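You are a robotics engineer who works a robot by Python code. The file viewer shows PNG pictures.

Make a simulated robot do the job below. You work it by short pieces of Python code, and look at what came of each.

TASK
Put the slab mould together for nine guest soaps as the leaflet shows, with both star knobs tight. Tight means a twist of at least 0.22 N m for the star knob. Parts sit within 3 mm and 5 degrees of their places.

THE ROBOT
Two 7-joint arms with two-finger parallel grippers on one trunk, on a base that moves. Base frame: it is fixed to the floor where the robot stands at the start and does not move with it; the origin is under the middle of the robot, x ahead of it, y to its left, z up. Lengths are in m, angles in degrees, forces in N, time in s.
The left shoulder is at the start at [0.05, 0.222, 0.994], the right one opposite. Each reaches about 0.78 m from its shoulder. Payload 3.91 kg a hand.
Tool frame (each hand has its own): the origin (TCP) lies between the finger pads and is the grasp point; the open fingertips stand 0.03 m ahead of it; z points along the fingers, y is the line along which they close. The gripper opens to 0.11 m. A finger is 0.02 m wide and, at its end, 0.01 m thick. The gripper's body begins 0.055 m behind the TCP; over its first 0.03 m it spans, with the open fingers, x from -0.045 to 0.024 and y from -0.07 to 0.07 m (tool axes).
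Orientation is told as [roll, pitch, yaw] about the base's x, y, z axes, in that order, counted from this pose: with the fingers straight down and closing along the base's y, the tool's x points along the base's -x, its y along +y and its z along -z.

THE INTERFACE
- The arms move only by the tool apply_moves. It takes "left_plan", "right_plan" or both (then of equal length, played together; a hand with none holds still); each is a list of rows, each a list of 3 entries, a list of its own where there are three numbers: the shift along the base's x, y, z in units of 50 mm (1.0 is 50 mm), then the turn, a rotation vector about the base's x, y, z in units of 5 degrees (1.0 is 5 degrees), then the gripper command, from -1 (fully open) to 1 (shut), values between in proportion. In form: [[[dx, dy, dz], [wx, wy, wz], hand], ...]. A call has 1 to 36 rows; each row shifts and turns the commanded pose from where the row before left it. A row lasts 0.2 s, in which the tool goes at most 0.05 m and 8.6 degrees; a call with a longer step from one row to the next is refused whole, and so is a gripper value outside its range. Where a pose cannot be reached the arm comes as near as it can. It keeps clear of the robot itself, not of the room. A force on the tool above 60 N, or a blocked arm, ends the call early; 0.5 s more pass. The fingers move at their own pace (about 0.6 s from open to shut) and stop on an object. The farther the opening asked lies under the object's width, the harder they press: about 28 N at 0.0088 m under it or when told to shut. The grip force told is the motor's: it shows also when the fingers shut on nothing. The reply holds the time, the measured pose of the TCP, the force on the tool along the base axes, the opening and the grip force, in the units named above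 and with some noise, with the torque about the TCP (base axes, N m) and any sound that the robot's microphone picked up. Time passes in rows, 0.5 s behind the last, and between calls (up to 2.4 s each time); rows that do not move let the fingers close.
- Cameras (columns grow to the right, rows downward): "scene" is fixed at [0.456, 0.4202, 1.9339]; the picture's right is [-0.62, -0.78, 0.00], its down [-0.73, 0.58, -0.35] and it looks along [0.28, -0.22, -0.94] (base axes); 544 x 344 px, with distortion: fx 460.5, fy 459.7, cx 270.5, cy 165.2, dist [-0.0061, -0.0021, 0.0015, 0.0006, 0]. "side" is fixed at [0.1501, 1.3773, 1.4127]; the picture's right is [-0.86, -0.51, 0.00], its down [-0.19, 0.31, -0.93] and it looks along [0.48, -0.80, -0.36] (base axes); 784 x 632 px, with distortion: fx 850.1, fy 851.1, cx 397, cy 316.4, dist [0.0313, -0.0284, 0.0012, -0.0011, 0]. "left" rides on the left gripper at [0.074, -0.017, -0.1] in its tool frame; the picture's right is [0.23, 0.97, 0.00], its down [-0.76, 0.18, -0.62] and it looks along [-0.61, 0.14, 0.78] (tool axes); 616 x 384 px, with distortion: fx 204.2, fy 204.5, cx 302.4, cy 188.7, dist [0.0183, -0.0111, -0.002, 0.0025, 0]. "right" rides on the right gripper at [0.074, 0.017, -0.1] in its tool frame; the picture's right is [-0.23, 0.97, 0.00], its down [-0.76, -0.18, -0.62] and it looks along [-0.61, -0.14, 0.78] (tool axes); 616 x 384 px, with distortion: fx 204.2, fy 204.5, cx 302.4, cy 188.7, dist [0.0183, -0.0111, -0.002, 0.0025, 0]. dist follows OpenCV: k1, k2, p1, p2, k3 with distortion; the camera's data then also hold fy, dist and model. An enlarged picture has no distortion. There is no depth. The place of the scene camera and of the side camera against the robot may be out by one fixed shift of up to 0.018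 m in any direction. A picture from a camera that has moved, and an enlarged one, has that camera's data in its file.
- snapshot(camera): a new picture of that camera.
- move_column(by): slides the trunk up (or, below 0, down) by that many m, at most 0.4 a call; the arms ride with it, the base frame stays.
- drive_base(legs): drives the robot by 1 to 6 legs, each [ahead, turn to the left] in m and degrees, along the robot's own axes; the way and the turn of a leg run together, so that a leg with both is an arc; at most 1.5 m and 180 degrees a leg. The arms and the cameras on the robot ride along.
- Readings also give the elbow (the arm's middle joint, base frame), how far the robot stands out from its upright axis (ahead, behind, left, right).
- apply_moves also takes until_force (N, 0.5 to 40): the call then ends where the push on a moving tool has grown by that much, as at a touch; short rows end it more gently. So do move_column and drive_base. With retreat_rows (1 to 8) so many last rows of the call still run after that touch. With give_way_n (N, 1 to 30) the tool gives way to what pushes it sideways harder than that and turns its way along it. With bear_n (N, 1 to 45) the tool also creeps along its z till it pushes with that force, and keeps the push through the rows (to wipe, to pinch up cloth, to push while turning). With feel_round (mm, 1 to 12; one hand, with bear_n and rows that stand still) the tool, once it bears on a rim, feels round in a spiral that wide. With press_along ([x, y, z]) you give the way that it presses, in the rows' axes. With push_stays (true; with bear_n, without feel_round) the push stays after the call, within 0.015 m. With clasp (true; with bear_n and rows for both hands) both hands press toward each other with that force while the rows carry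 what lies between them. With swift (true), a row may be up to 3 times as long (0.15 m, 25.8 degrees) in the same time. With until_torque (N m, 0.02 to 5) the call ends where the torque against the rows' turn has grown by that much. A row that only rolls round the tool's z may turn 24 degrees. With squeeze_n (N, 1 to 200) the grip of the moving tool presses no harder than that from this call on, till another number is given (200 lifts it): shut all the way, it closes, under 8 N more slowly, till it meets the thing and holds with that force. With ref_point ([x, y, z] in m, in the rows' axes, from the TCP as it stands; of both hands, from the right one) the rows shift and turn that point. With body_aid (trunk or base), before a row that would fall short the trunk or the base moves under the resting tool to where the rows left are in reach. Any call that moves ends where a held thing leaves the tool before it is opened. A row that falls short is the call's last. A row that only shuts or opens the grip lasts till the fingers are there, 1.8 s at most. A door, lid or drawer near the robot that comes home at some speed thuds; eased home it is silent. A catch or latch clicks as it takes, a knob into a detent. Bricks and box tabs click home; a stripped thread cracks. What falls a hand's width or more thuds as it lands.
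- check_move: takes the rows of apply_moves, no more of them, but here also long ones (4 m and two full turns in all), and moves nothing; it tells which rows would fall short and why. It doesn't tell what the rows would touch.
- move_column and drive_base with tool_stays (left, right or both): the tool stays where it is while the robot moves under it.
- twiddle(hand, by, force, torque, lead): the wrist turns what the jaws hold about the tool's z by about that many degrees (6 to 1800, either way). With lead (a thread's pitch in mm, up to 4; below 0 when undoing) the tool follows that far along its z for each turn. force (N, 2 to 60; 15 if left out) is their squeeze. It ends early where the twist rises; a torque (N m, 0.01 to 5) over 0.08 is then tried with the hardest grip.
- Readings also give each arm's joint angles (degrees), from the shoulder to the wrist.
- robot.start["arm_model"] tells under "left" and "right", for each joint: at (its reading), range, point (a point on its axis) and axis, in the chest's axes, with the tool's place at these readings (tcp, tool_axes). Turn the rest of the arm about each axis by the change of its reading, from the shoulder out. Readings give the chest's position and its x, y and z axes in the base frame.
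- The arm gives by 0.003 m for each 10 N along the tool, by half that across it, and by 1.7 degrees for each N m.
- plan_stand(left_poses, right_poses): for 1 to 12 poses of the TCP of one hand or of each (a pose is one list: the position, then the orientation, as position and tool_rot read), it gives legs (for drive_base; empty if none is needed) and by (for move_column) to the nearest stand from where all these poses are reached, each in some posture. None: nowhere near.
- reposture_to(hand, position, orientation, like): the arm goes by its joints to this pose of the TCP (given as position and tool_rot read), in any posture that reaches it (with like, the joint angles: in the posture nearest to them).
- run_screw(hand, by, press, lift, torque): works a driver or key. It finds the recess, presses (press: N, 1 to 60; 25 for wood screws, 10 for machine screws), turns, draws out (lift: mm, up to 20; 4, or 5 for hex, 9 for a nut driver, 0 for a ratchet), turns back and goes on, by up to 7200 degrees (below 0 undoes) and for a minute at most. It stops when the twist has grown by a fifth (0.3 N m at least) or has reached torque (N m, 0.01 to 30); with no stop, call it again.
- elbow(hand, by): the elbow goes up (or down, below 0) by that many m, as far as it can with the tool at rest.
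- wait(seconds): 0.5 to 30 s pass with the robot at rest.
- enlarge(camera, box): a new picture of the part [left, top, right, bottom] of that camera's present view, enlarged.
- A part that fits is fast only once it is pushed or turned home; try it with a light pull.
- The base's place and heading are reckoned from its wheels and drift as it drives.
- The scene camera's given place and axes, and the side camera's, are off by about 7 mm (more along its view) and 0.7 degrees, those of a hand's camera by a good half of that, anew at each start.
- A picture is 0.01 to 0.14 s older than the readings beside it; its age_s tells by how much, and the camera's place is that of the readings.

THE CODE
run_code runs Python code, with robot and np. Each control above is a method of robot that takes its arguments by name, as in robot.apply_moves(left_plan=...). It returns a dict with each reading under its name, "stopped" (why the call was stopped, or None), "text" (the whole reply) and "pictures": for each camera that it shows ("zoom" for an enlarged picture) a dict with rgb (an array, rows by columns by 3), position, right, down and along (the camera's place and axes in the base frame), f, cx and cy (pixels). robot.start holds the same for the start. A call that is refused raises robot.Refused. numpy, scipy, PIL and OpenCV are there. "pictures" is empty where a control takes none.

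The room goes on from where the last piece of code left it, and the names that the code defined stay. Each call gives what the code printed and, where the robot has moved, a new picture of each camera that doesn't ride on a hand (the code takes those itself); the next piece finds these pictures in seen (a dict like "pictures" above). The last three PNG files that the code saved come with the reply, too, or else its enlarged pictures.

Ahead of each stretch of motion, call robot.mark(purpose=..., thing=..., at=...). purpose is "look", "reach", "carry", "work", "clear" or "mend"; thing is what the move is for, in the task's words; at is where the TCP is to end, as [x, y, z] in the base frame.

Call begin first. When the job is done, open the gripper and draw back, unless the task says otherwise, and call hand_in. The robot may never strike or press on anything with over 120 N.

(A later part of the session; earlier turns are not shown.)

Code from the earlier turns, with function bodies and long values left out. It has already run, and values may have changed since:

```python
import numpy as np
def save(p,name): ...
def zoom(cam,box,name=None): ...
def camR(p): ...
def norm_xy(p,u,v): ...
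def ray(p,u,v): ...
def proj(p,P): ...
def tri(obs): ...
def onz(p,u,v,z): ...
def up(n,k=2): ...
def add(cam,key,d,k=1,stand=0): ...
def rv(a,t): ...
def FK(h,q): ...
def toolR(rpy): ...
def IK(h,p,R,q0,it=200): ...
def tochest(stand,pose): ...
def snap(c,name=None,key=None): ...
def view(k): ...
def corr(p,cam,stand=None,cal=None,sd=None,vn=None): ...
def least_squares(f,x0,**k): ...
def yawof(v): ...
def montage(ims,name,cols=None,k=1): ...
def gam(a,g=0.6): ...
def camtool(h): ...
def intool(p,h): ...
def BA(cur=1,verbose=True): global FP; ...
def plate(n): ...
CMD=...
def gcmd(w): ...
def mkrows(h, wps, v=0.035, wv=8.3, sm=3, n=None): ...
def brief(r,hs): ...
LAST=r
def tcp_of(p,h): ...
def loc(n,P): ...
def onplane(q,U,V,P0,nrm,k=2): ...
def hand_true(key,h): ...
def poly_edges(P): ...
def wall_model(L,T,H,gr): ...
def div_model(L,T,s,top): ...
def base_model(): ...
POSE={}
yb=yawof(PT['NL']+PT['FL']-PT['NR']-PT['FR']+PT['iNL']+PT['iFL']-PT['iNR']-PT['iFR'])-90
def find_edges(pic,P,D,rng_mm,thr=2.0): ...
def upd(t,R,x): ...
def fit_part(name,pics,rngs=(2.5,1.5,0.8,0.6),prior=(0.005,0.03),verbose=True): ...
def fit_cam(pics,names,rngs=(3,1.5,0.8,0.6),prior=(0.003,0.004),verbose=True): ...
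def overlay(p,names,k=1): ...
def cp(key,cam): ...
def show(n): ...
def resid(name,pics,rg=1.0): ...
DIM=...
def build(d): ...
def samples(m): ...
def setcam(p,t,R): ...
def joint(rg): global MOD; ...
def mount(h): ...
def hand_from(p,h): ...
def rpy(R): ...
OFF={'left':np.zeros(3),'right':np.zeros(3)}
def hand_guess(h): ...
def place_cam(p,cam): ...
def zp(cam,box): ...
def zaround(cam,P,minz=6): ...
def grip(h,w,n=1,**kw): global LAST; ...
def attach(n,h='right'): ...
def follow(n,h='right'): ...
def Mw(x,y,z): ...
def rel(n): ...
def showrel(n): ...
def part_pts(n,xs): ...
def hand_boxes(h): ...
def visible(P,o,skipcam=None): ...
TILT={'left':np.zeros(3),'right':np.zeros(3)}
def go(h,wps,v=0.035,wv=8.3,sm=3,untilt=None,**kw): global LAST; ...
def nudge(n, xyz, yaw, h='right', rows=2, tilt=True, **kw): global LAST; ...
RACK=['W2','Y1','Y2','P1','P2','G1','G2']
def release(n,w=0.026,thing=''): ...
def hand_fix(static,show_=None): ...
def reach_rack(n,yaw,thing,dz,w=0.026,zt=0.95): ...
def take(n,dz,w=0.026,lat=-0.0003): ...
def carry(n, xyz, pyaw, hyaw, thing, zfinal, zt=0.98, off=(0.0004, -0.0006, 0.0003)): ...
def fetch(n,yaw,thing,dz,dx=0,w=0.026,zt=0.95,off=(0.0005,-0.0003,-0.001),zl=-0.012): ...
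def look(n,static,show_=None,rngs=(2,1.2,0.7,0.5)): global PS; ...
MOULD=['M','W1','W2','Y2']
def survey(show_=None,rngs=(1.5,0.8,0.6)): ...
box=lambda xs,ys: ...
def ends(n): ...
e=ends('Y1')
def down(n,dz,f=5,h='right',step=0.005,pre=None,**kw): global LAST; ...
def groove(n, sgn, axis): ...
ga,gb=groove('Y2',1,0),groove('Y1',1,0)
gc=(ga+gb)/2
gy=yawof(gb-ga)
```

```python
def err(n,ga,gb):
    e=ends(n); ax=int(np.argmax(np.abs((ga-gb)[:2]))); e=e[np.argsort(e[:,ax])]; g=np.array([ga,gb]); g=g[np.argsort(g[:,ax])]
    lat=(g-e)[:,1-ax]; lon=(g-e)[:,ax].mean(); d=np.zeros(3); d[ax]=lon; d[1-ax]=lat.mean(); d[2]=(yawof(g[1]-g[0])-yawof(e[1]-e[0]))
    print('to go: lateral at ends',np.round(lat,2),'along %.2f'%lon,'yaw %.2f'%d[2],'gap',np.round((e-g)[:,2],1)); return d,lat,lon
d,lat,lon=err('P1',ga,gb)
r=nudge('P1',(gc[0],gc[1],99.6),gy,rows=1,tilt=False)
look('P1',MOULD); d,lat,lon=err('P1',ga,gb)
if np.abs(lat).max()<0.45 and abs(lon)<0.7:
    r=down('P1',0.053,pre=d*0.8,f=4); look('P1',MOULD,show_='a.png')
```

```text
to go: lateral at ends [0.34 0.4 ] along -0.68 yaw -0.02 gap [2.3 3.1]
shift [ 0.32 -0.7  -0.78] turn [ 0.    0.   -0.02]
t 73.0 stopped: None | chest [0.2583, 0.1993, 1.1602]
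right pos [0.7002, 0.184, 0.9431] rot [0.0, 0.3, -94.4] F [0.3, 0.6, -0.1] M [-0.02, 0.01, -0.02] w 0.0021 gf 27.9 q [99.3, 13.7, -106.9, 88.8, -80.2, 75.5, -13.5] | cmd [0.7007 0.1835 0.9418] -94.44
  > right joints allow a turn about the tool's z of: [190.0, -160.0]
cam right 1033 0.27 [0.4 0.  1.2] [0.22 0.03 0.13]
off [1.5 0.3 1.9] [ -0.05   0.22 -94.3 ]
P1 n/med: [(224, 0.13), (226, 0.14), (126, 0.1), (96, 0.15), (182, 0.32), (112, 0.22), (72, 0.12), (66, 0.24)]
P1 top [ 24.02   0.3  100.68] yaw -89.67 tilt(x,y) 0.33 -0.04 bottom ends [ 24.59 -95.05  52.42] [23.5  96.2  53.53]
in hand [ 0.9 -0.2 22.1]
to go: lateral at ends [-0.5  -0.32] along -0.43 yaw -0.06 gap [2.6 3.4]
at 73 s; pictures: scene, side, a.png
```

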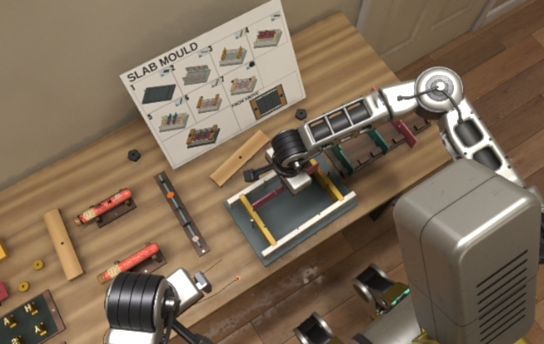

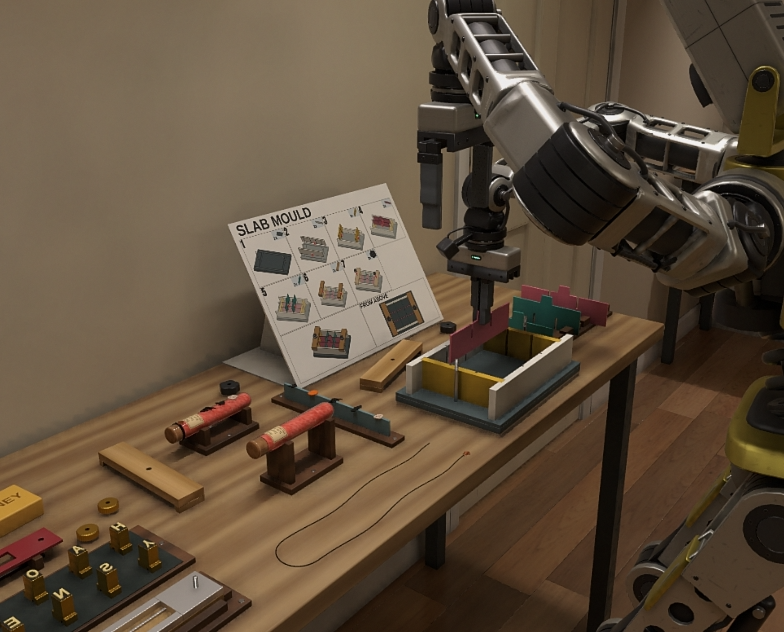

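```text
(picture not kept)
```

```python
r=down('P1',0.053,pre=d*0.8,f=4); look('P1',MOULD,show_='a.png')
```

```text
t 76.1 stopped: None | chest [0.2582, 0.1994, 1.1603]
right pos [0.7004, 0.1833, 0.8903] rot [-0.1, 0.0, -94.4] F [0.9, 0.3, 1.7] M [-0.1, 0.0, -0.02] w 0.0021 gf 27.7 q [93.9, 12.6, -110.2, 87.2, -85.0, 70.9, -12.8] | cmd [0.7003 0.1832 0.8888] -94.48
  > right joints allow a turn about the tool's z of: [200.0, -160.0]
cam right 654 0.21 [-1.  -0.1  0.3] [-0.08 -0.09  0.13]
off [ 0.8 -0.1  2.3] [  0.1   -0.07 -94.35]
P1 n/med: [(131, 0.1), (131, 0.13), (100, 0.08), (88, 0.09), (133, 0.15), (109, 0.19), (72, 0.12), (65, 0.28)]
P1 top [23.15 -0.6  48.03] yaw -89.77 tilt(x,y) 0.07 -0.07 bottom ends [ 23.59 -96.16   0.21] [22.82 95.09  0.44]
in hand [ 0.8 -0.1 22.1]
at 76 s; pictures: scene, side, a.png
```

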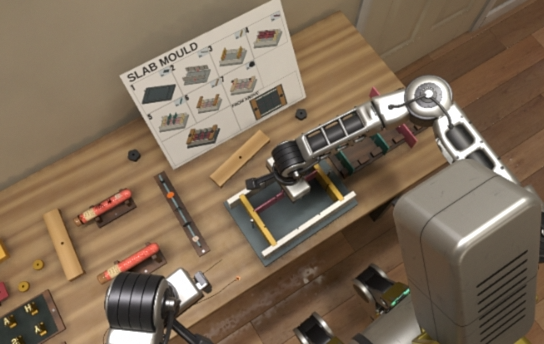

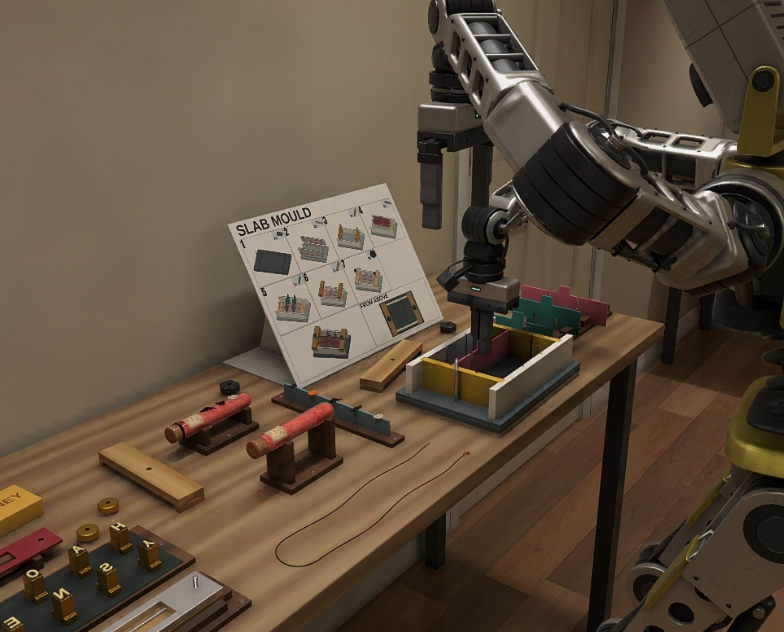

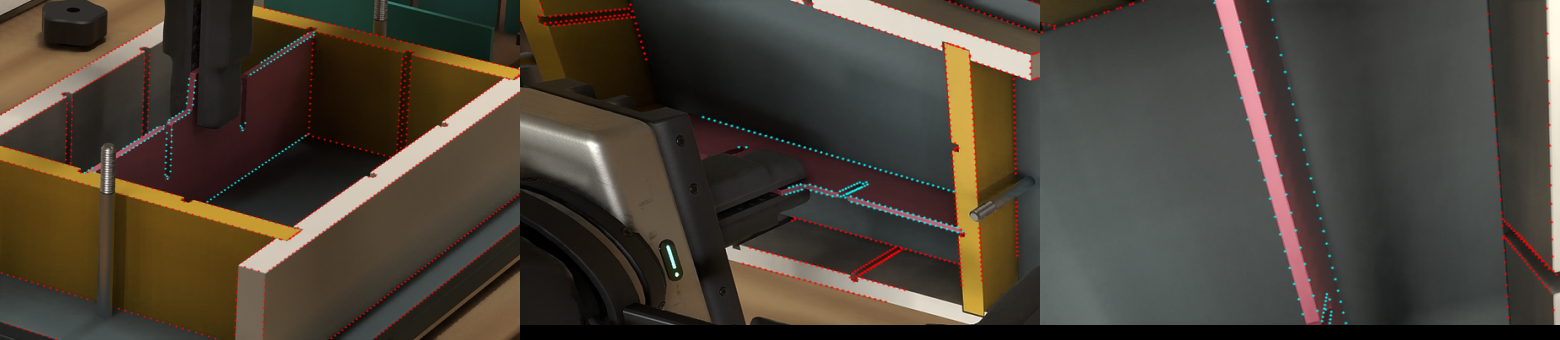

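```python
MOULD.append('P1')
release('P1',w=0.02,thing="first long divider of the slab mould")
fetch('P2',-186.2,"second long divider of the slab mould",0.021,0,w=0.02,off=(0.0015,-0.0002,0.0005),zl=-0.04)
survey()
ga,gb=groove('Y2',-1,0),groove('Y1',-1,0); gc=(ga+gb)/2; gy=yawof(gb-ga); print(ga,gb,gy)
carry('P2',(gc[0],gc[1]-0.3,99.8),90,yb+gy-0.1,"second long divider of the slab mould",48,off=(0.001,-0.0002,0.001),zt=0.985)
look('P2',MOULD,show_='a.png'); d,lat,lon=err('P2',ga,gb)
```

```text
t 76.9 stopped: None | chest [0.2582, 0.1993, 1.1602]
right pos [0.7004, 0.1832, 0.8895] rot [-0.1, 0.0, -94.4] F [-0.3, -0.5, -1.1] M [0.02, 0.04, 0.03] w 0.0203 gf 0.0 q [93.8, 12.5, -110.2, 87.1, -85.0, 70.8, -12.8] | cmd [0.7003 0.1832 0.8888] -94.48
  > right joints allow a turn about the tool's z of: [200.0, -160.0]
t 81.5 stopped: None | chest [0.2583, 0.1992, 1.1599]
right pos [0.6901, -0.1778, 0.8772] rot [0.1, 0.1, 173.7] F [-0.4, 0.7, -0.8] M [0.0, 0.0, 0.02] w 0.0203 gf 0.1 q [100.5, 65.2, -121.4, 95.7, -87.8, 67.7, 34.9] | cmd [ 0.6905 -0.1779  0.8761] -186.2
  > right joints allow a turn about the tool's z of: [140.0, -200.0]
cam right 606 0.18 [-1.5  1.3  0.2] [-0.07 -0.   -0.03]
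hand [ 0.6905 -0.1769  0.8767] [  0.07   0.01 173.77] off [0.1 1.  0.6]
grip place [-1.6  3.2 21. ]
Traceback (most recent call last):
  File "code50", line 4, in <module>
    fetch('P2',-186.2,"second long divider of the slab mould",0.021,0,w=0.02,off=(0.0015,-0.0002,0.0005),zl=-0.04)
    ~~~~~^^^^^^^^^^^^^^^^^^^^^^^^^^^^^^^^^^^^^^^^^^^^^^^^^^^^^^^^^^^^^^^^^^^^^^^^^^^^^^^^^^^^^^^^^^^^^^^^^^^^^^^^^
  File "code38", line 10, in fetch
    th,R,pr=hand_fix(RACK+['M']); e=Rp.T@(th-tp); print('grip place',np.round(e*1000,1)); assert abs(e[1])<0.0025
                                                                                                 ^^^^^^^^^^^^^^^^
AssertionError
at 82 s; pictures: scene, side, 323_zoom.png, 324_zoom.png
```

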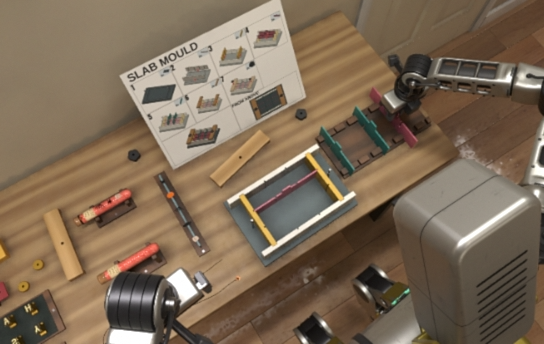

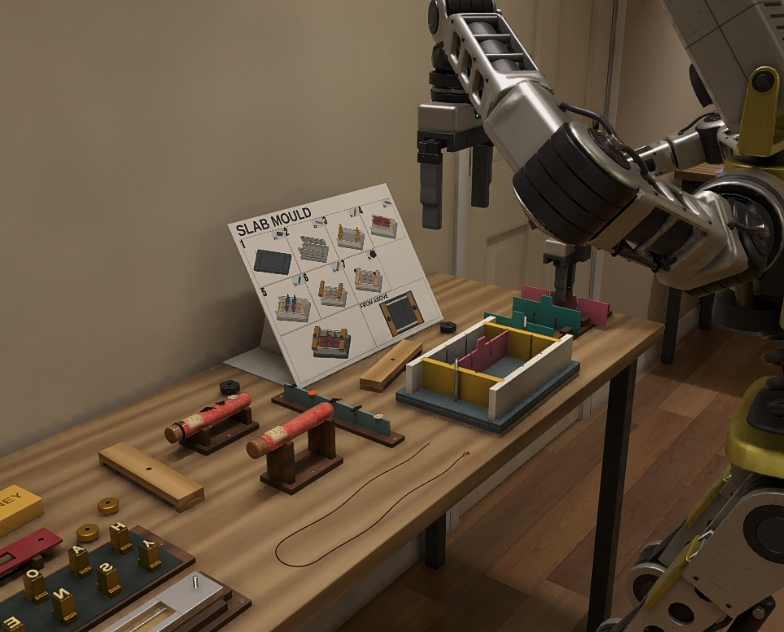

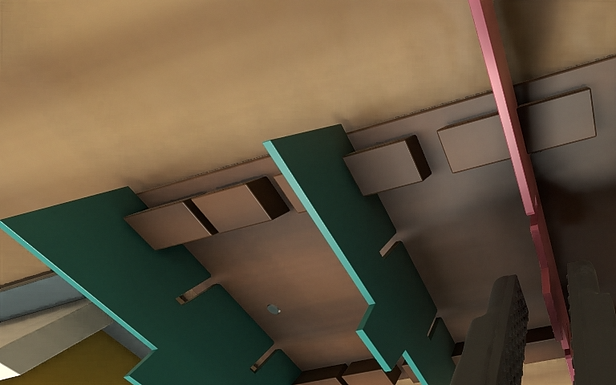

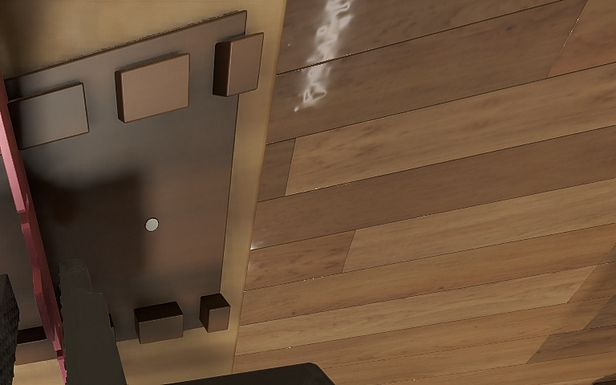

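```python
def close_on(n,e1):
    sh=-POSE[n][1][:,1]*e1; sh[2]=0; g=1.0
    r=robot.apply_moves(right_plan=[[(sh/0.05).tolist(),[0,0,0],g],[[0,0,0],[0,0,0],g]]); CMD['right']['p']=CMD['right']['p']+sh; CMD['right']['w']=0; CMD['right']['held']=r['right_gripper_width']; brief(r,['right'])
    assert r['right_grasp_force']>20 and r['right_gripper_width']>0.001
    RACK.remove(n); attach(n)
close_on('P2',0.0008)
survey()
ga,gb=groove('Y2',-1,0),groove('Y1',-1,0); gc=(ga+gb)/2; gy=yawof(gb-ga); print(ga,gb,gy)
carry('P2',(gc[0],gc[1]-0.3,99.8),90,yb+gy-0.1,"second long divider of the slab mould",48,off=(0.001,-0.0002,0.001),zt=0.985)
look('P2',MOULD,show_='a.png'); d,lat,lon=err('P2',ga,gb)
```

```text
t 82.3 stopped: None | chest [0.2582, 0.1992, 1.1599]
right pos [0.6891, -0.1781, 0.8768] rot [0.1, 0.1, 173.7] F [-0.1, 0.2, 0.5] M [0.0, 0.02, 0.03] w 0.0025 gf 27.7 q [100.5, 65.3, -121.4, 95.8, -87.8, 67.8, 34.8] | cmd [ 0.6904 -0.1787  0.8761] -186.2
  > right joints allow a turn about the tool's z of: [140.0, -200.0]
base moved [ 0.24 -0.1  -0.  ] 0.02
W1 top [-76.47  -0.51  49.92] yaw -89.92 tilt(x,y) 0.07 -0.00 bottom ends [ -76.28 -134.94   -5.54] [-76.64 134.06  -5.19]
W2 top [76.18  0.01 49.8 ] yaw 90.06 tilt(x,y) 0.08 -0.13 bottom ends [ 76.16 134.59  -5.3 ] [  76.46 -134.41   -5.68]
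Y2 top [-0.97 98.94 50.08] yaw -179.84 tilt(x,y) -0.39 0.01 bottom ends [-75.14  98.36  -5.19] [73.17 98.78 -5.23]
Y1 top [  0.02 -98.99  49.84] yaw 0.17 tilt(x,y) -0.39 0.00 bottom ends [ 74.17 -99.14  -5.45] [-74.14 -99.59  -5.44]
P1 top [23.27 -0.75 47.99] yaw -89.72 tilt(x,y) 0.09 -0.08 bottom ends [ 23.81 -96.3    0.14] [22.87 94.95  0.43]
[-24.9391  96.434   50.0984] [-23.9664 -96.621   49.8251] -89.71131822532706
21 every row is in reach
t 87.0 stopped: None | chest [0.2582, 0.1992, 1.1603]
right pos [0.6521, 0.1873, 0.9431] rot [0.2, 0.2, -94.7] F [0.0, 0.1, -0.8] M [-0.03, 0.01, -0.01] w 0.0025 gf 27.9 q [100.9, 15.5, -107.4, 100.7, -82.2, 73.9, -3.3] | cmd [0.6525 0.1865 0.9409] -94.39
  > right joints allow a turn about the tool's z of: [180.0, -160.0]
cam right 1120 0.18 [-0.3 -0.5  1.6] [ 0.15 -0.2  -0.13]
off [ 0.9 -0.3  2.3] [  0.19   0.16 -94.52]
P2 n/med: [(222, 0.13), (216, 0.15), (79, 0.39), (108, 0.14), (172, 0.3), (112, 0.21), (71, 0.13), (66, 0.3)]
P2 top [-24.68  -0.57 100.88] yaw 90.09 tilt(x,y) 0.09 -0.69 bottom ends [-24.26  95.13  53.32] [-23.96 -96.12  53.02]
in hand [ 1.5 -0.2 21.4]
to go: lateral at ends [-0.01 -0.68] along 0.40 yaw 0.20 gap [3.2 3.2]
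at 87 s; pictures: scene, side, a.png
```

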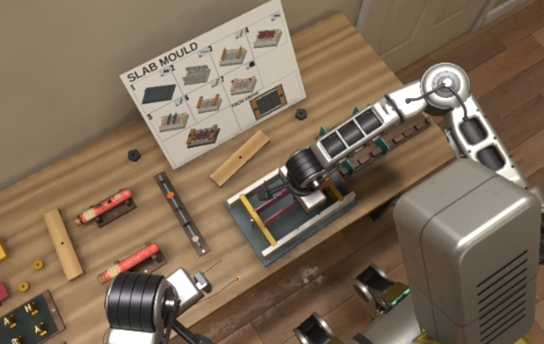

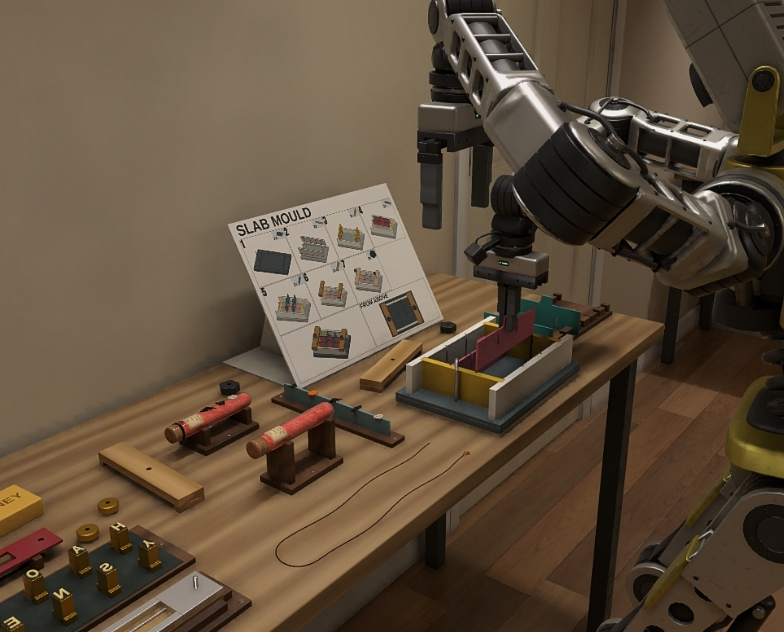

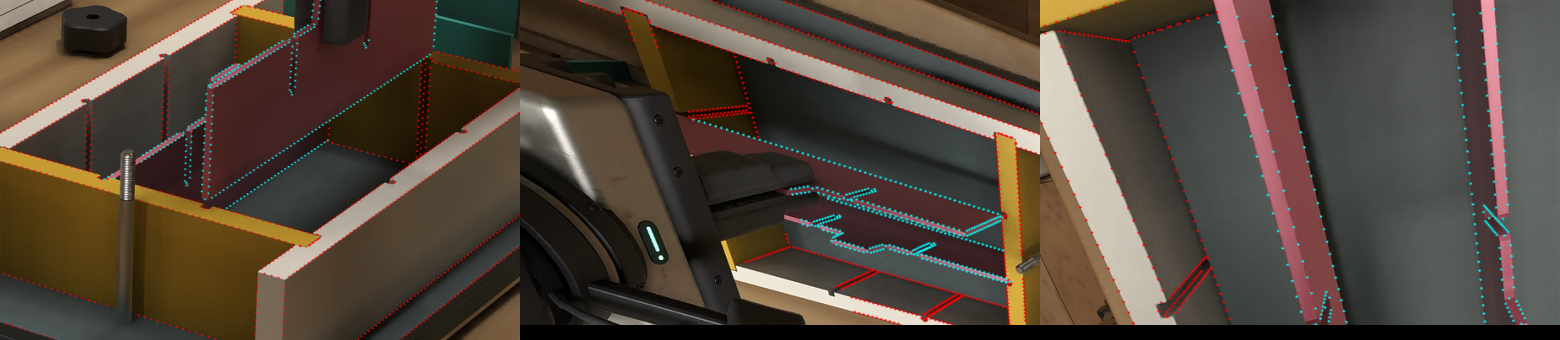

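```python
r=down('P2',0.0535,pre=d*0.9,f=4); look('P2',MOULD,show_='a.png'); _=err('P2',ga,gb)
```

```text
t 90.4 stopped: stopped in row 13 (right hand): the force on the tool changed by as much as was asked; the commanded pose now lies on the row's line, as far along as the tool got | chest [0.2582, 0.1993, 1.1603]
right pos [0.6525, 0.1869, 0.8903] rot [0.2, 0.1, -94.2] F [0.7, 0.1, -0.2] M [-0.04, -0.04, -0.07] w 0.0025 gf 28.3 q [95.3, 14.0, -111.2, 98.7, -88.0, 69.4, -2.7] | cmd [0.6522 0.1869 0.8903] -94.21
  > right joints allow a turn about the tool's z of: [190.0, -170.0]
  > stopped in row 13 (right hand): the force on the tool changed by as much as was asked; the commanded pose now lies on the row's line, as far along as the tool got
cam right 777 0.18 [-0.4  0.1 -2.3] [ 0.09 -0.28  0.07]
off [ 1.1 -0.1 -0.2] [  0.27   0.11 -94.14]
P2 n/med: [(107, 0.11), (106, 0.08), (70, 0.3), (88, 0.23), (126, 0.14), (112, 0.2), (75, 0.16), (66, 0.27)]
P2 top [-24.72   0.1   47.98] yaw 90.27 tilt(x,y) 0.08 -0.63 bottom ends [-24.65  95.79   0.41] [-23.74 -95.46   0.15]
in hand [ 1.6 -0.2 21.2]
to go: lateral at ends [-0.23 -0.29] along -0.26 yaw 0.02 gap [-49.7 -49.7]
at 90 s; pictures: scene, side, a.png
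```

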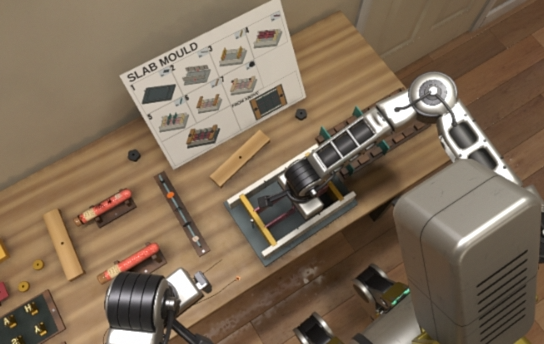

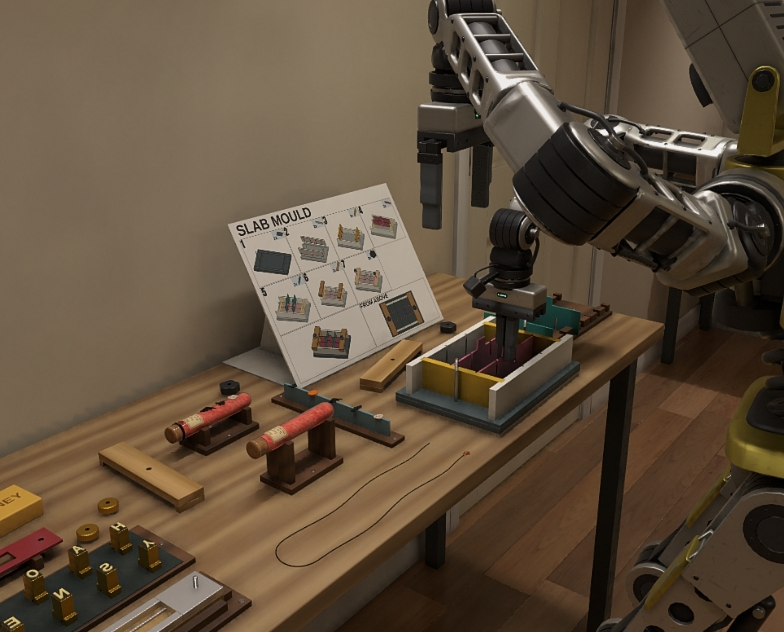

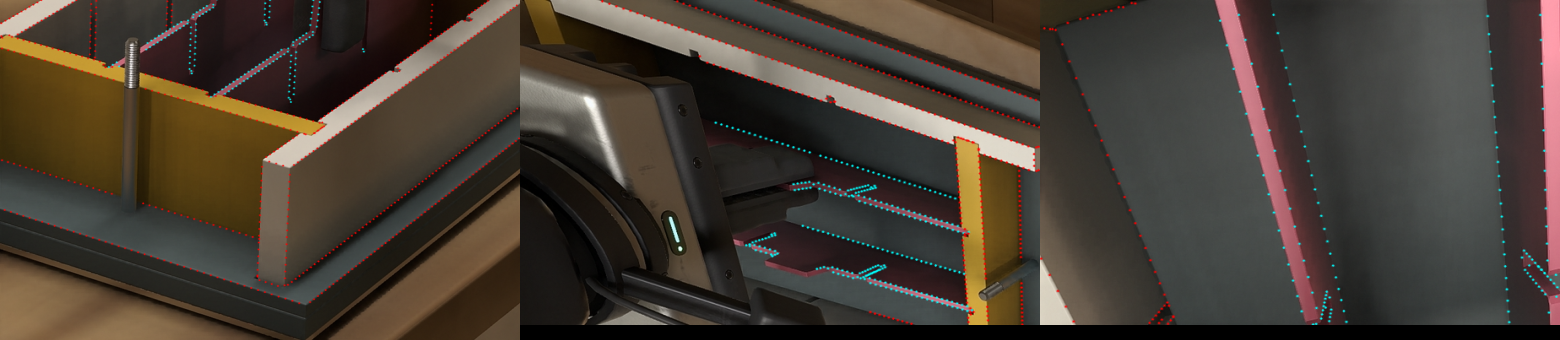

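```python
def fetch(n,yaw,thing,dz,dx=0,w=0.026,zt=0.95,off=(0.0005,-0.0003,-0.001),zl=-0.012):
    tp,Rp=POSE[n]; t0=tp+[0,0,dz]+Rp[:,0]*dx; t0[:2]+=(Rp[:,2]*zl)[:2]; p0=CMD['right']['p']; y0=CMD['right']['yaw']; OFF['right']=np.array(off); t=t0-OFF['right']
    robot.mark(purpose="reach",thing=thing,at=t.tolist())
    w0=CMD['right']['w']
    wps=[(p0+[0,0,0.03],y0,w0,0.018),([p0[0],p0[1],zt],y0,w0,0.03),([t[0],t[1],zt],yaw,w),(t+[0,0,0.035],yaw,w,0.022),(t,yaw,w,0.012)]
    c=robot.check_move(right_plan=mkrows('right',wps)[0])['text']; assert 'every row' in c,c
    r=go('right',wps,untilt=3 if np.abs(TILT['right']).max()>0 else None)
    assert not r['stopped'] and np.linalg.norm(r['right_contact_force'])<3
    th,R,pr=hand_fix(RACK+MOULD); e=Rp.T@(th-t0); print('grip place',np.round(e*1000,1)); assert abs(e[1])<0.003
    close_on(n,e[1]*0.8 if abs(e[1])>0.0005 else 0)
MOULD.append('P2')
release('P2',w=0.02,thing="second long divider of the slab mould")
fetch('G1',-6.3,"first cross divider of the slab mould",0.021,0,w=0.02,off=(0.0015,0,-0.001),zl=-0.04)
survey()
ga,gb=groove('W1',-1,1),groove('W2',-1,1); gc=(ga+gb)/2; gy=yawof(gb-ga); print(ga,gb,gy,DIM['GL'])
carry('G1',(gc[0]-0.2,gc[1],100),0,yb+gy-0.05,"first cross divider of the slab mould",48,off=(0.0012,0,-0.0003),zt=0.985)
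look('G1',MOULD,show_='a.png'); d,lat,lon=err('G1',ga,gb)
```

```text
t 90.9 stopped: None | chest [0.2582, 0.1993, 1.1603]
right pos [0.6524, 0.1868, 0.8902] rot [0.2, 0.1, -94.2] F [0.5, -0.4, -0.5] M [-0.01, 0.04, -0.02] w 0.0202 gf 0.1 q [95.3, 14.0, -111.2, 98.7, -88.0, 69.4, -2.7] | cmd [0.6522 0.1869 0.8903] -94.21
  > right joints allow a turn about the tool's z of: [190.0, -170.0]
t 95.3 stopped: None | chest [0.2579, 0.1978, 1.16]
right pos [0.7097, 0.0048, 0.877] rot [0.1, 0.0, -6.5] F [0.1, -0.3, 0.5] M [-0.03, 0.0, -0.02] w 0.0202 gf 0.0 q [92.0, 41.8, -110.0, 97.8, -91.0, 71.0, -117.9] | cmd [0.7102 0.0055 0.8779] -6.3
  > right joints allow a turn about the tool's z of: [290.0, -50.0]
cam right 928 0.15 [-0.5  0.2  0.3] [ 0.29 -0.23 -0.12]
hand [0.7115 0.006  0.8773] [ 0.32 -0.2  -6.42] off [ 1.4  0.5 -0.6]
grip place [-0.2  0.5  0.4]
t 96.1 stopped: None | chest [0.2579, 0.1978, 1.16]
right pos [0.7097, 0.0048, 0.8771] rot [0.1, -0.1, -6.5] F [-0.6, -0.3, 0.3] M [-0.02, -0.02, 0.03] w 0.0019 gf 28.2 q [92.0, 41.8, -110.0, 97.9, -91.1, 71.0, -117.9] | cmd [0.7101 0.0051 0.8779] -6.3
  > right joints allow a turn about the tool's z of: [290.0, -50.0]
base moved [ 0.28 -0.1  -0.08] 0.03
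W1 top [-76.47  -0.52  49.92] yaw -89.93 tilt(x,y) 0.08 -0.02 bottom ends [ -76.28 -134.95   -5.54] [-76.63 134.05  -5.19]
W2 top [76.21  0.01 49.8 ] yaw 90.07 tilt(x,y) 0.08 -0.17 bottom ends [ 76.2  134.59  -5.29] [  76.55 -134.41   -5.67]
Y2 top [-1.   98.76 50.08] yaw -179.97 tilt(x,y) -0.43 0.01 bottom ends [-75.16  98.3   -5.2 ] [73.14 98.39 -5.21]
Y1 top [ -0.4  -99.01  49.83] yaw 0.17 tilt(x,y) -0.58 0.02 bottom ends [ 73.72 -99.35  -5.49] [-74.58 -99.78  -5.42]
P1 top [23.45 -0.79 47.97] yaw -89.63 tilt(x,y) 0.09 -0.07 bottom ends [ 24.12 -96.34   0.11] [22.88 94.91  0.42]
P2 top [-24.18   0.12  48.05] yaw 90.18 tilt(x,y) 0.13 0.23 bottom ends [-24.67  95.85   0.57] [-24.07 -95.4    0.13]
[-73.9876 -31.9242  49.8835] [ 73.8077 -31.3985  49.7517] 0.20377644499325198 73.21711365889351
14 every row is in reach
t 99.4 stopped: None | chest [0.2579, 0.1989, 1.1601]
right pos [0.6743, 0.155, 0.9418] rot [0.3, -0.1, -4.3] F [-0.2, 0.0, 0.3] M [0.02, 0.0, -0.01] w 0.0019 gf 28.1 q [98.3, 21.0, -105.1, 99.4, -84.2, 76.7, -99.2] | cmd [0.6738 0.1548 0.9427] -4.43
  > right joints allow a turn about the tool's z of: [290.0, -70.0]
cam right 1657 0.17 [-0.1  0.3 -0.3] [ 0.23 -0.17  0.04]
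off [ 1.4  0.7 -0.5] [ 0.24 -0.15 -4.38]
G1 n/med: [(213, 0.15), (214, 0.19), (20, 0.13), (20, 0.18), (151, 0.2), (84, 0.22), (64, 0.13), (51, 0.45)]
G1 top [ -0.07 -31.    99.59] yaw 0.24 tilt(x,y) 0.15 0.14 bottom ends [ 73.03 -30.57  51.71] [-73.4  -31.18  52.06]
in hand [-0.2 -0.2 21.6]
to go: lateral at ends [-0.74 -0.82] along 0.10 yaw -0.03 gap [2.2 2. ]
at 99 s; pictures: scene, side, a.png
```

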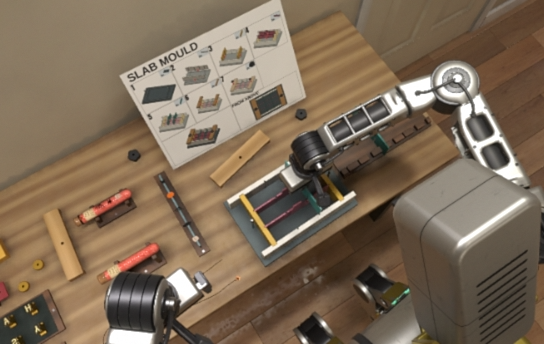

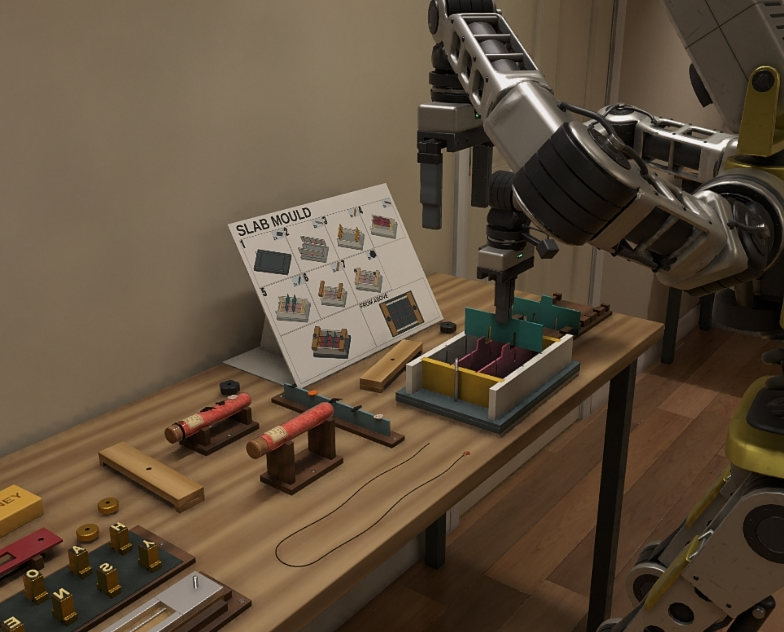

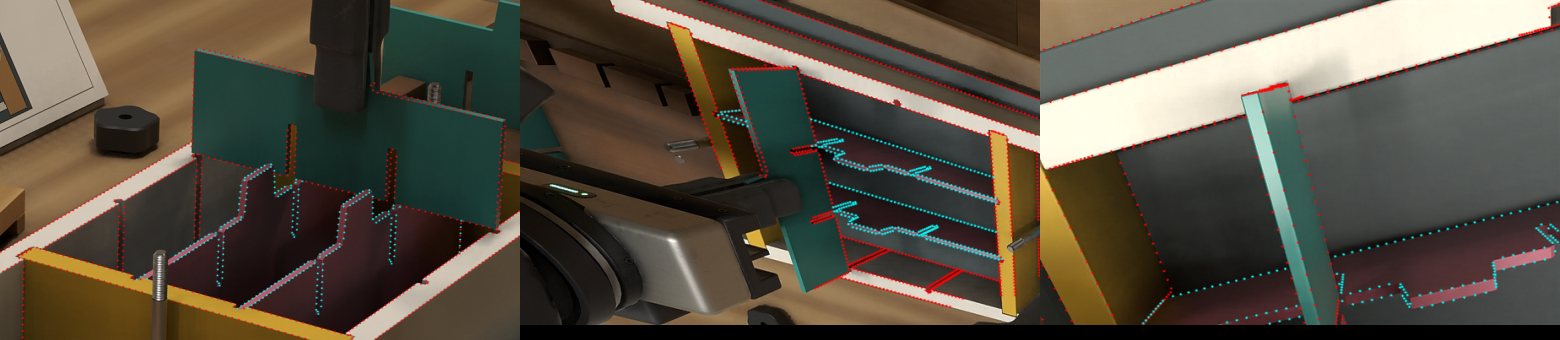

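```python
r=down('G1',0.0525,pre=(0,-0.75,0),f=4); look('G1',MOULD,show_='a.png'); _=err('G1',ga,gb)
```

```text
t 102.3 stopped: None | chest [0.2578, 0.1989, 1.1602]
right pos [0.6753, 0.1546, 0.89] rot [0.3, -0.1, -4.4] F [0.4, 0.1, 1.6] M [0.03, -0.01, -0.06] w 0.0019 gf 28.3 q [92.8, 20.0, -108.4, 97.8, -89.7, 72.1, -98.6] | cmd [0.6738 0.1541 0.8902] -4.43
  > right joints allow a turn about the tool's z of: [270.0, -70.0]
cam right 1068 0.25 [-0.8 -0.8  0.8] [ 0.27 -0.22 -0.02]
off [1.  0.4 0.4] [ 0.28 -0.2  -4.45]
G1 n/med: [(70, 0.07), (70, 0.1), (6, 0.13), (6, 0.15), (73, 0.06), (71, 0.15), (51, 0.11), (46, 0.15)]
G1 top [ -0.71 -32.04  48.03] yaw 0.27 tilt(x,y) 0.31 -0.07 bottom ends [ 72.57 -31.43   0.41] [-73.87 -32.13   0.23]
in hand [ 0.1 -0.1 21.6]
to go: lateral at ends [0.2  0.03] along 0.56 yaw -0.07 gap [-49.7 -49.3]
at 102 s; pictures: scene, side, a.png
```

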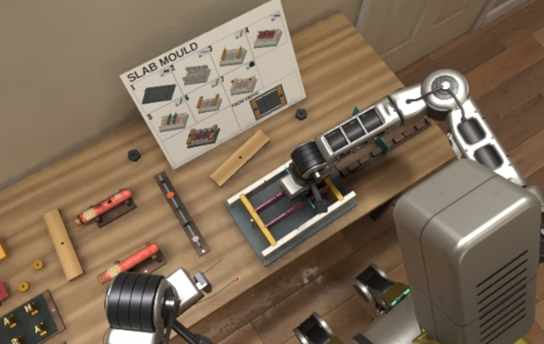

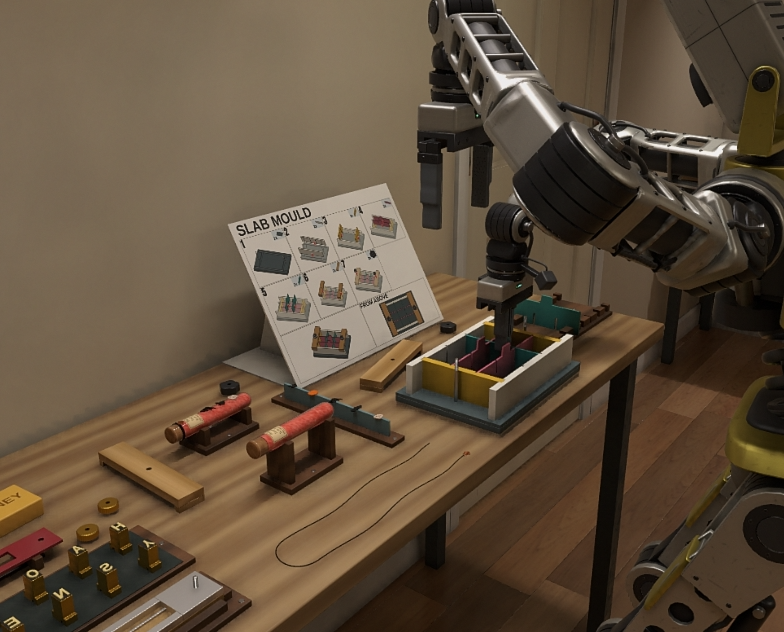

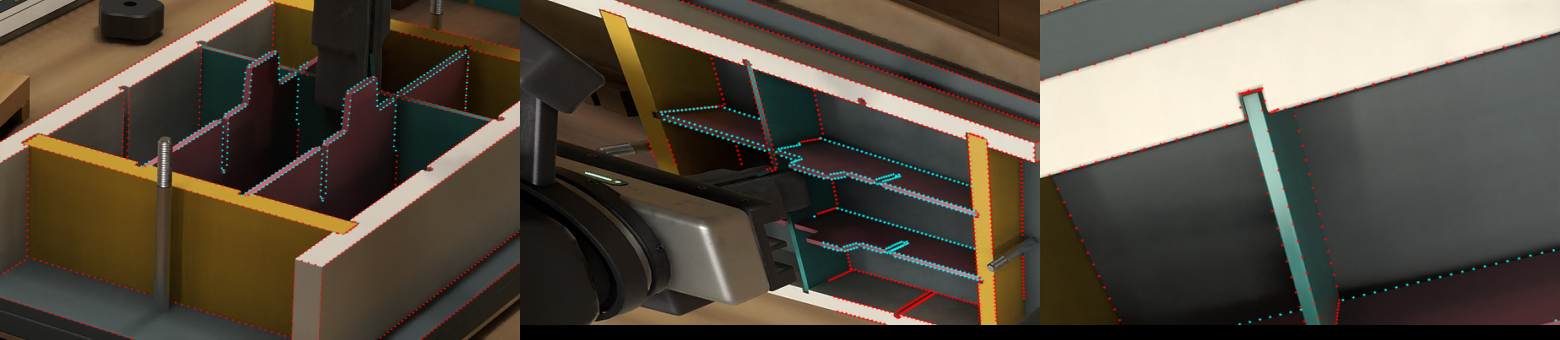

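```python
MOULD.append('G1')
release('G1',w=0.02,thing="first cross divider of the slab mould")
fetch('G2',-6.2,"second cross divider of the slab mould",0.021,0,w=0.02,off=(0.0013,0.0005,-0.0005),zl=-0.04)
survey()
ga,gb=groove('W1',1,1),groove('W2',1,1); gc=(ga+gb)/2; gy=yawof(gb-ga); print(ga,gb,gy,DIM['GL'])
carry('G2',(gc[0]-0.2,gc[1]-0.1,100.3),0,yb+gy-0.05,"second cross divider of the slab mould",48,off=(0.0013,0.0003,-0.0004),zt=0.985)
look('G2',MOULD,show_='a.png'); d,lat,lon=err('G2',ga,gb)
```

```text
t 102.8 stopped: None | chest [0.2579, 0.1989, 1.1601]
right pos [0.6746, 0.153, 0.8895] rot [0.3, -0.1, -4.4] F [0.3, 0.6, -0.9] M [0.01, -0.01, 0.03] w 0.0204 gf 0.0 q [92.7, 20.0, -108.5, 97.7, -89.8, 72.0, -98.6] | cmd [0.6738 0.1541 0.8902] -4.43
  > right joints allow a turn about the tool's z of: [270.0, -70.0]
t 106.6 stopped: None | chest [0.258, 0.1989, 1.1599]
right pos [0.6994, -0.1039, 0.8758] rot [0.2, 0.2, -6.3] F [0.3, 0.4, -0.3] M [0.02, 0.01, 0.0] w 0.0204 gf 0.1 q [94.8, 57.1, -114.1, 98.4, -90.1, 69.7, -133.3] | cmd [ 0.6986 -0.1053  0.8772] -6.2
  > right joints allow a turn about the tool's z of: [300.0, -30.0]
cam right 412 0.14 [1.4 1.8 0.4] [ 0.16  0.03 -0.08]
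hand [ 0.7012 -0.1028  0.877 ] [ 0.16  0.04 -6.28] off [ 2.7  2.4 -0.2]
grip place [1.1 2.1 0.2]
t 107.1 stopped: None | chest [0.2579, 0.1989, 1.1599]
right pos [0.6992, -0.1064, 0.8768] rot [0.2, 0.1, -6.3] F [0.7, 0.8, -0.3] M [0.09, 0.02, 0.02] w 0.0025 gf 28.0 q [94.8, 57.5, -114.1, 98.5, -90.1, 69.7, -133.7] | cmd [ 0.6984 -0.1069  0.8772] -6.2
  > right joints allow a turn about the tool's z of: [300.0, -30.0]
base moved [ 0.28 -0.1  -0.09] 0.03
W1 top [-76.48  -0.53  49.93] yaw -89.94 tilt(x,y) 0.07 -0.03 bottom ends [ -76.31 -134.96   -5.54] [-76.6  134.04  -5.19]
W2 top [76.24 -0.45 49.8 ] yaw 90.09 tilt(x,y) 0.09 -0.11 bottom ends [ 76.13 134.13  -5.28] [  76.55 -134.87   -5.69]
Y2 top [-0.99 98.77 50.08] yaw -179.97 tilt(x,y) -0.43 0.01 bottom ends [-75.16  98.31  -5.19] [73.15 98.39 -5.22]
Y1 top [ -0.44 -98.97  49.85] yaw 0.17 tilt(x,y) -0.51 0.02 bottom ends [ 73.69 -99.24  -5.47] [-74.62 -99.68  -5.41]
P1 top [23.45 -0.79 47.97] yaw -89.62 tilt(x,y) 0.10 -0.08 bottom ends [ 24.15 -96.33   0.1 ] [22.88 94.92  0.44]
P2 top [-24.17  -0.41  48.05] yaw 90.20 tilt(x,y) 0.16 0.23 bottom ends [-24.7   95.34   0.61] [-24.02 -95.91   0.08]
G1 top [ -0.54 -31.85  48.08] yaw 0.10 tilt(x,y) -0.11 0.03 bottom ends [ 72.64 -31.82   0.33] [-73.79 -32.06   0.42]
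[-74.072   30.8803  49.9686] [73.7474 30.9495 49.8448] 0.026815713374354958 73.21711365889351
19 every row is in reach
t 111.2 stopped: None | chest [0.2579, 0.1989, 1.1598]
right pos [0.6806, 0.2156, 0.9414] rot [0.2, -0.1, -5.0] F [0.1, 0.1, 0.1] M [-0.01, 0.03, 0.04] w 0.0025 gf 27.5 q [98.0, 9.2, -104.9, 89.1, -81.7, 76.5, -97.5] | cmd [0.6799 0.2167 0.943 ] -4.6
  > right joints allow a turn about the tool's z of: [290.0, -70.0]
cam right 1677 0.16 [ 0.1 -0.1 -0.2] [ 0.2  -0.22 -0.2 ]
off [ 1.7  0.3 -0.4] [ 0.22 -0.21 -4.8 ]
G2 n/med: [(220, 0.14), (219, 0.15), (3, 0.04), (3, 0.03), (164, 0.2), (92, 0.18), (70, 0.13), (52, 0.46)]
G2 top [  0.42  30.8  100.81] yaw -0.14 tilt(x,y) 0.17 -0.20 bottom ends [73.8  30.76 53.37] [-72.63  31.13  52.85]
in hand [ 0.8 -0.2 20.8]
to go: lateral at ends [-0.25  0.19] along -0.75 yaw 0.17 gap [2.9 3.5]
at 111 s; pictures: scene, side, a.png
```

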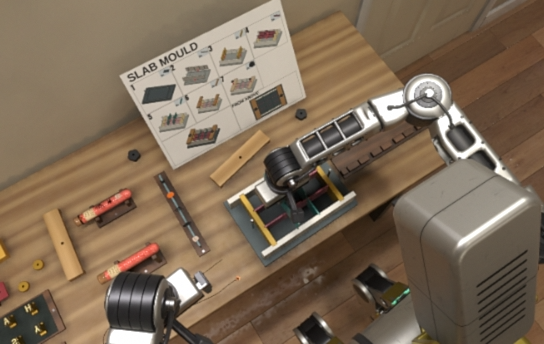

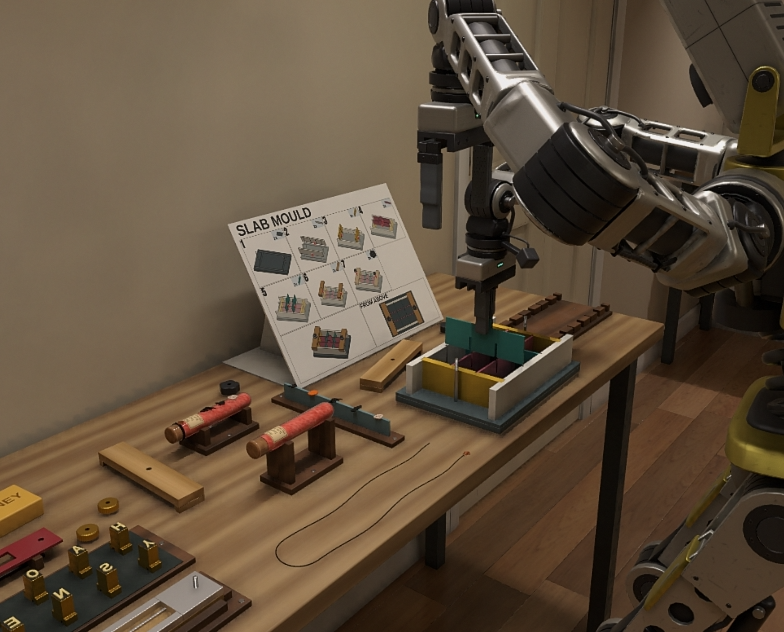

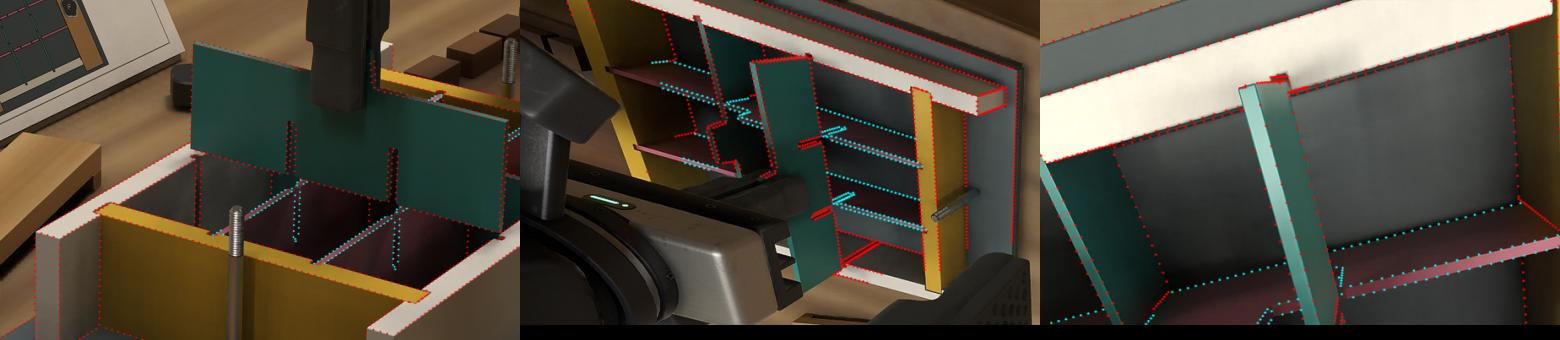

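```python
r=down('G2',0.0535,pre=(-0.85,0,0.12),f=4); look('G2',MOULD,show_='a.png'); _=err('G2',ga,gb)
```

```text
t 114.3 stopped: None | chest [0.2578, 0.1988, 1.1598]
right pos [0.6808, 0.2171, 0.8899] rot [0.1, 0.2, -4.4] F [0.3, 0.1, 2.7] M [0.02, 0.17, 0.01] w 0.0025 gf 28.2 q [92.6, 7.9, -108.4, 87.2, -86.4, 72.0, -97.6] | cmd [0.6791 0.2168 0.8895] -4.48
  > right joints allow a turn about the tool's z of: [270.0, -70.0]
cam right 1151 0.2 [-0.  -0.1  0.6] [ 0.16 -0.04  0.17]
off [1.9 0.7 0.2] [ 0.17 -0.03 -4.31]
G2 n/med: [(79, 0.06), (81, 0.1), 0, 0, (66, 0.08), (74, 0.19), (54, 0.13), (47, 0.21)]
G2 top [-0.49 31.24 48.22] yaw 0.42 tilt(x,y) 0.10 -0.17 bottom ends [72.87 31.87  0.74] [-73.56  30.79   0.29]
in hand [ 0.9 -0.1 20.5]
to go: lateral at ends [ 0.09 -0.92] along 0.18 yaw -0.40 gap [-49.7 -49.1]
at 114 s; pictures: scene, side, a.png
```

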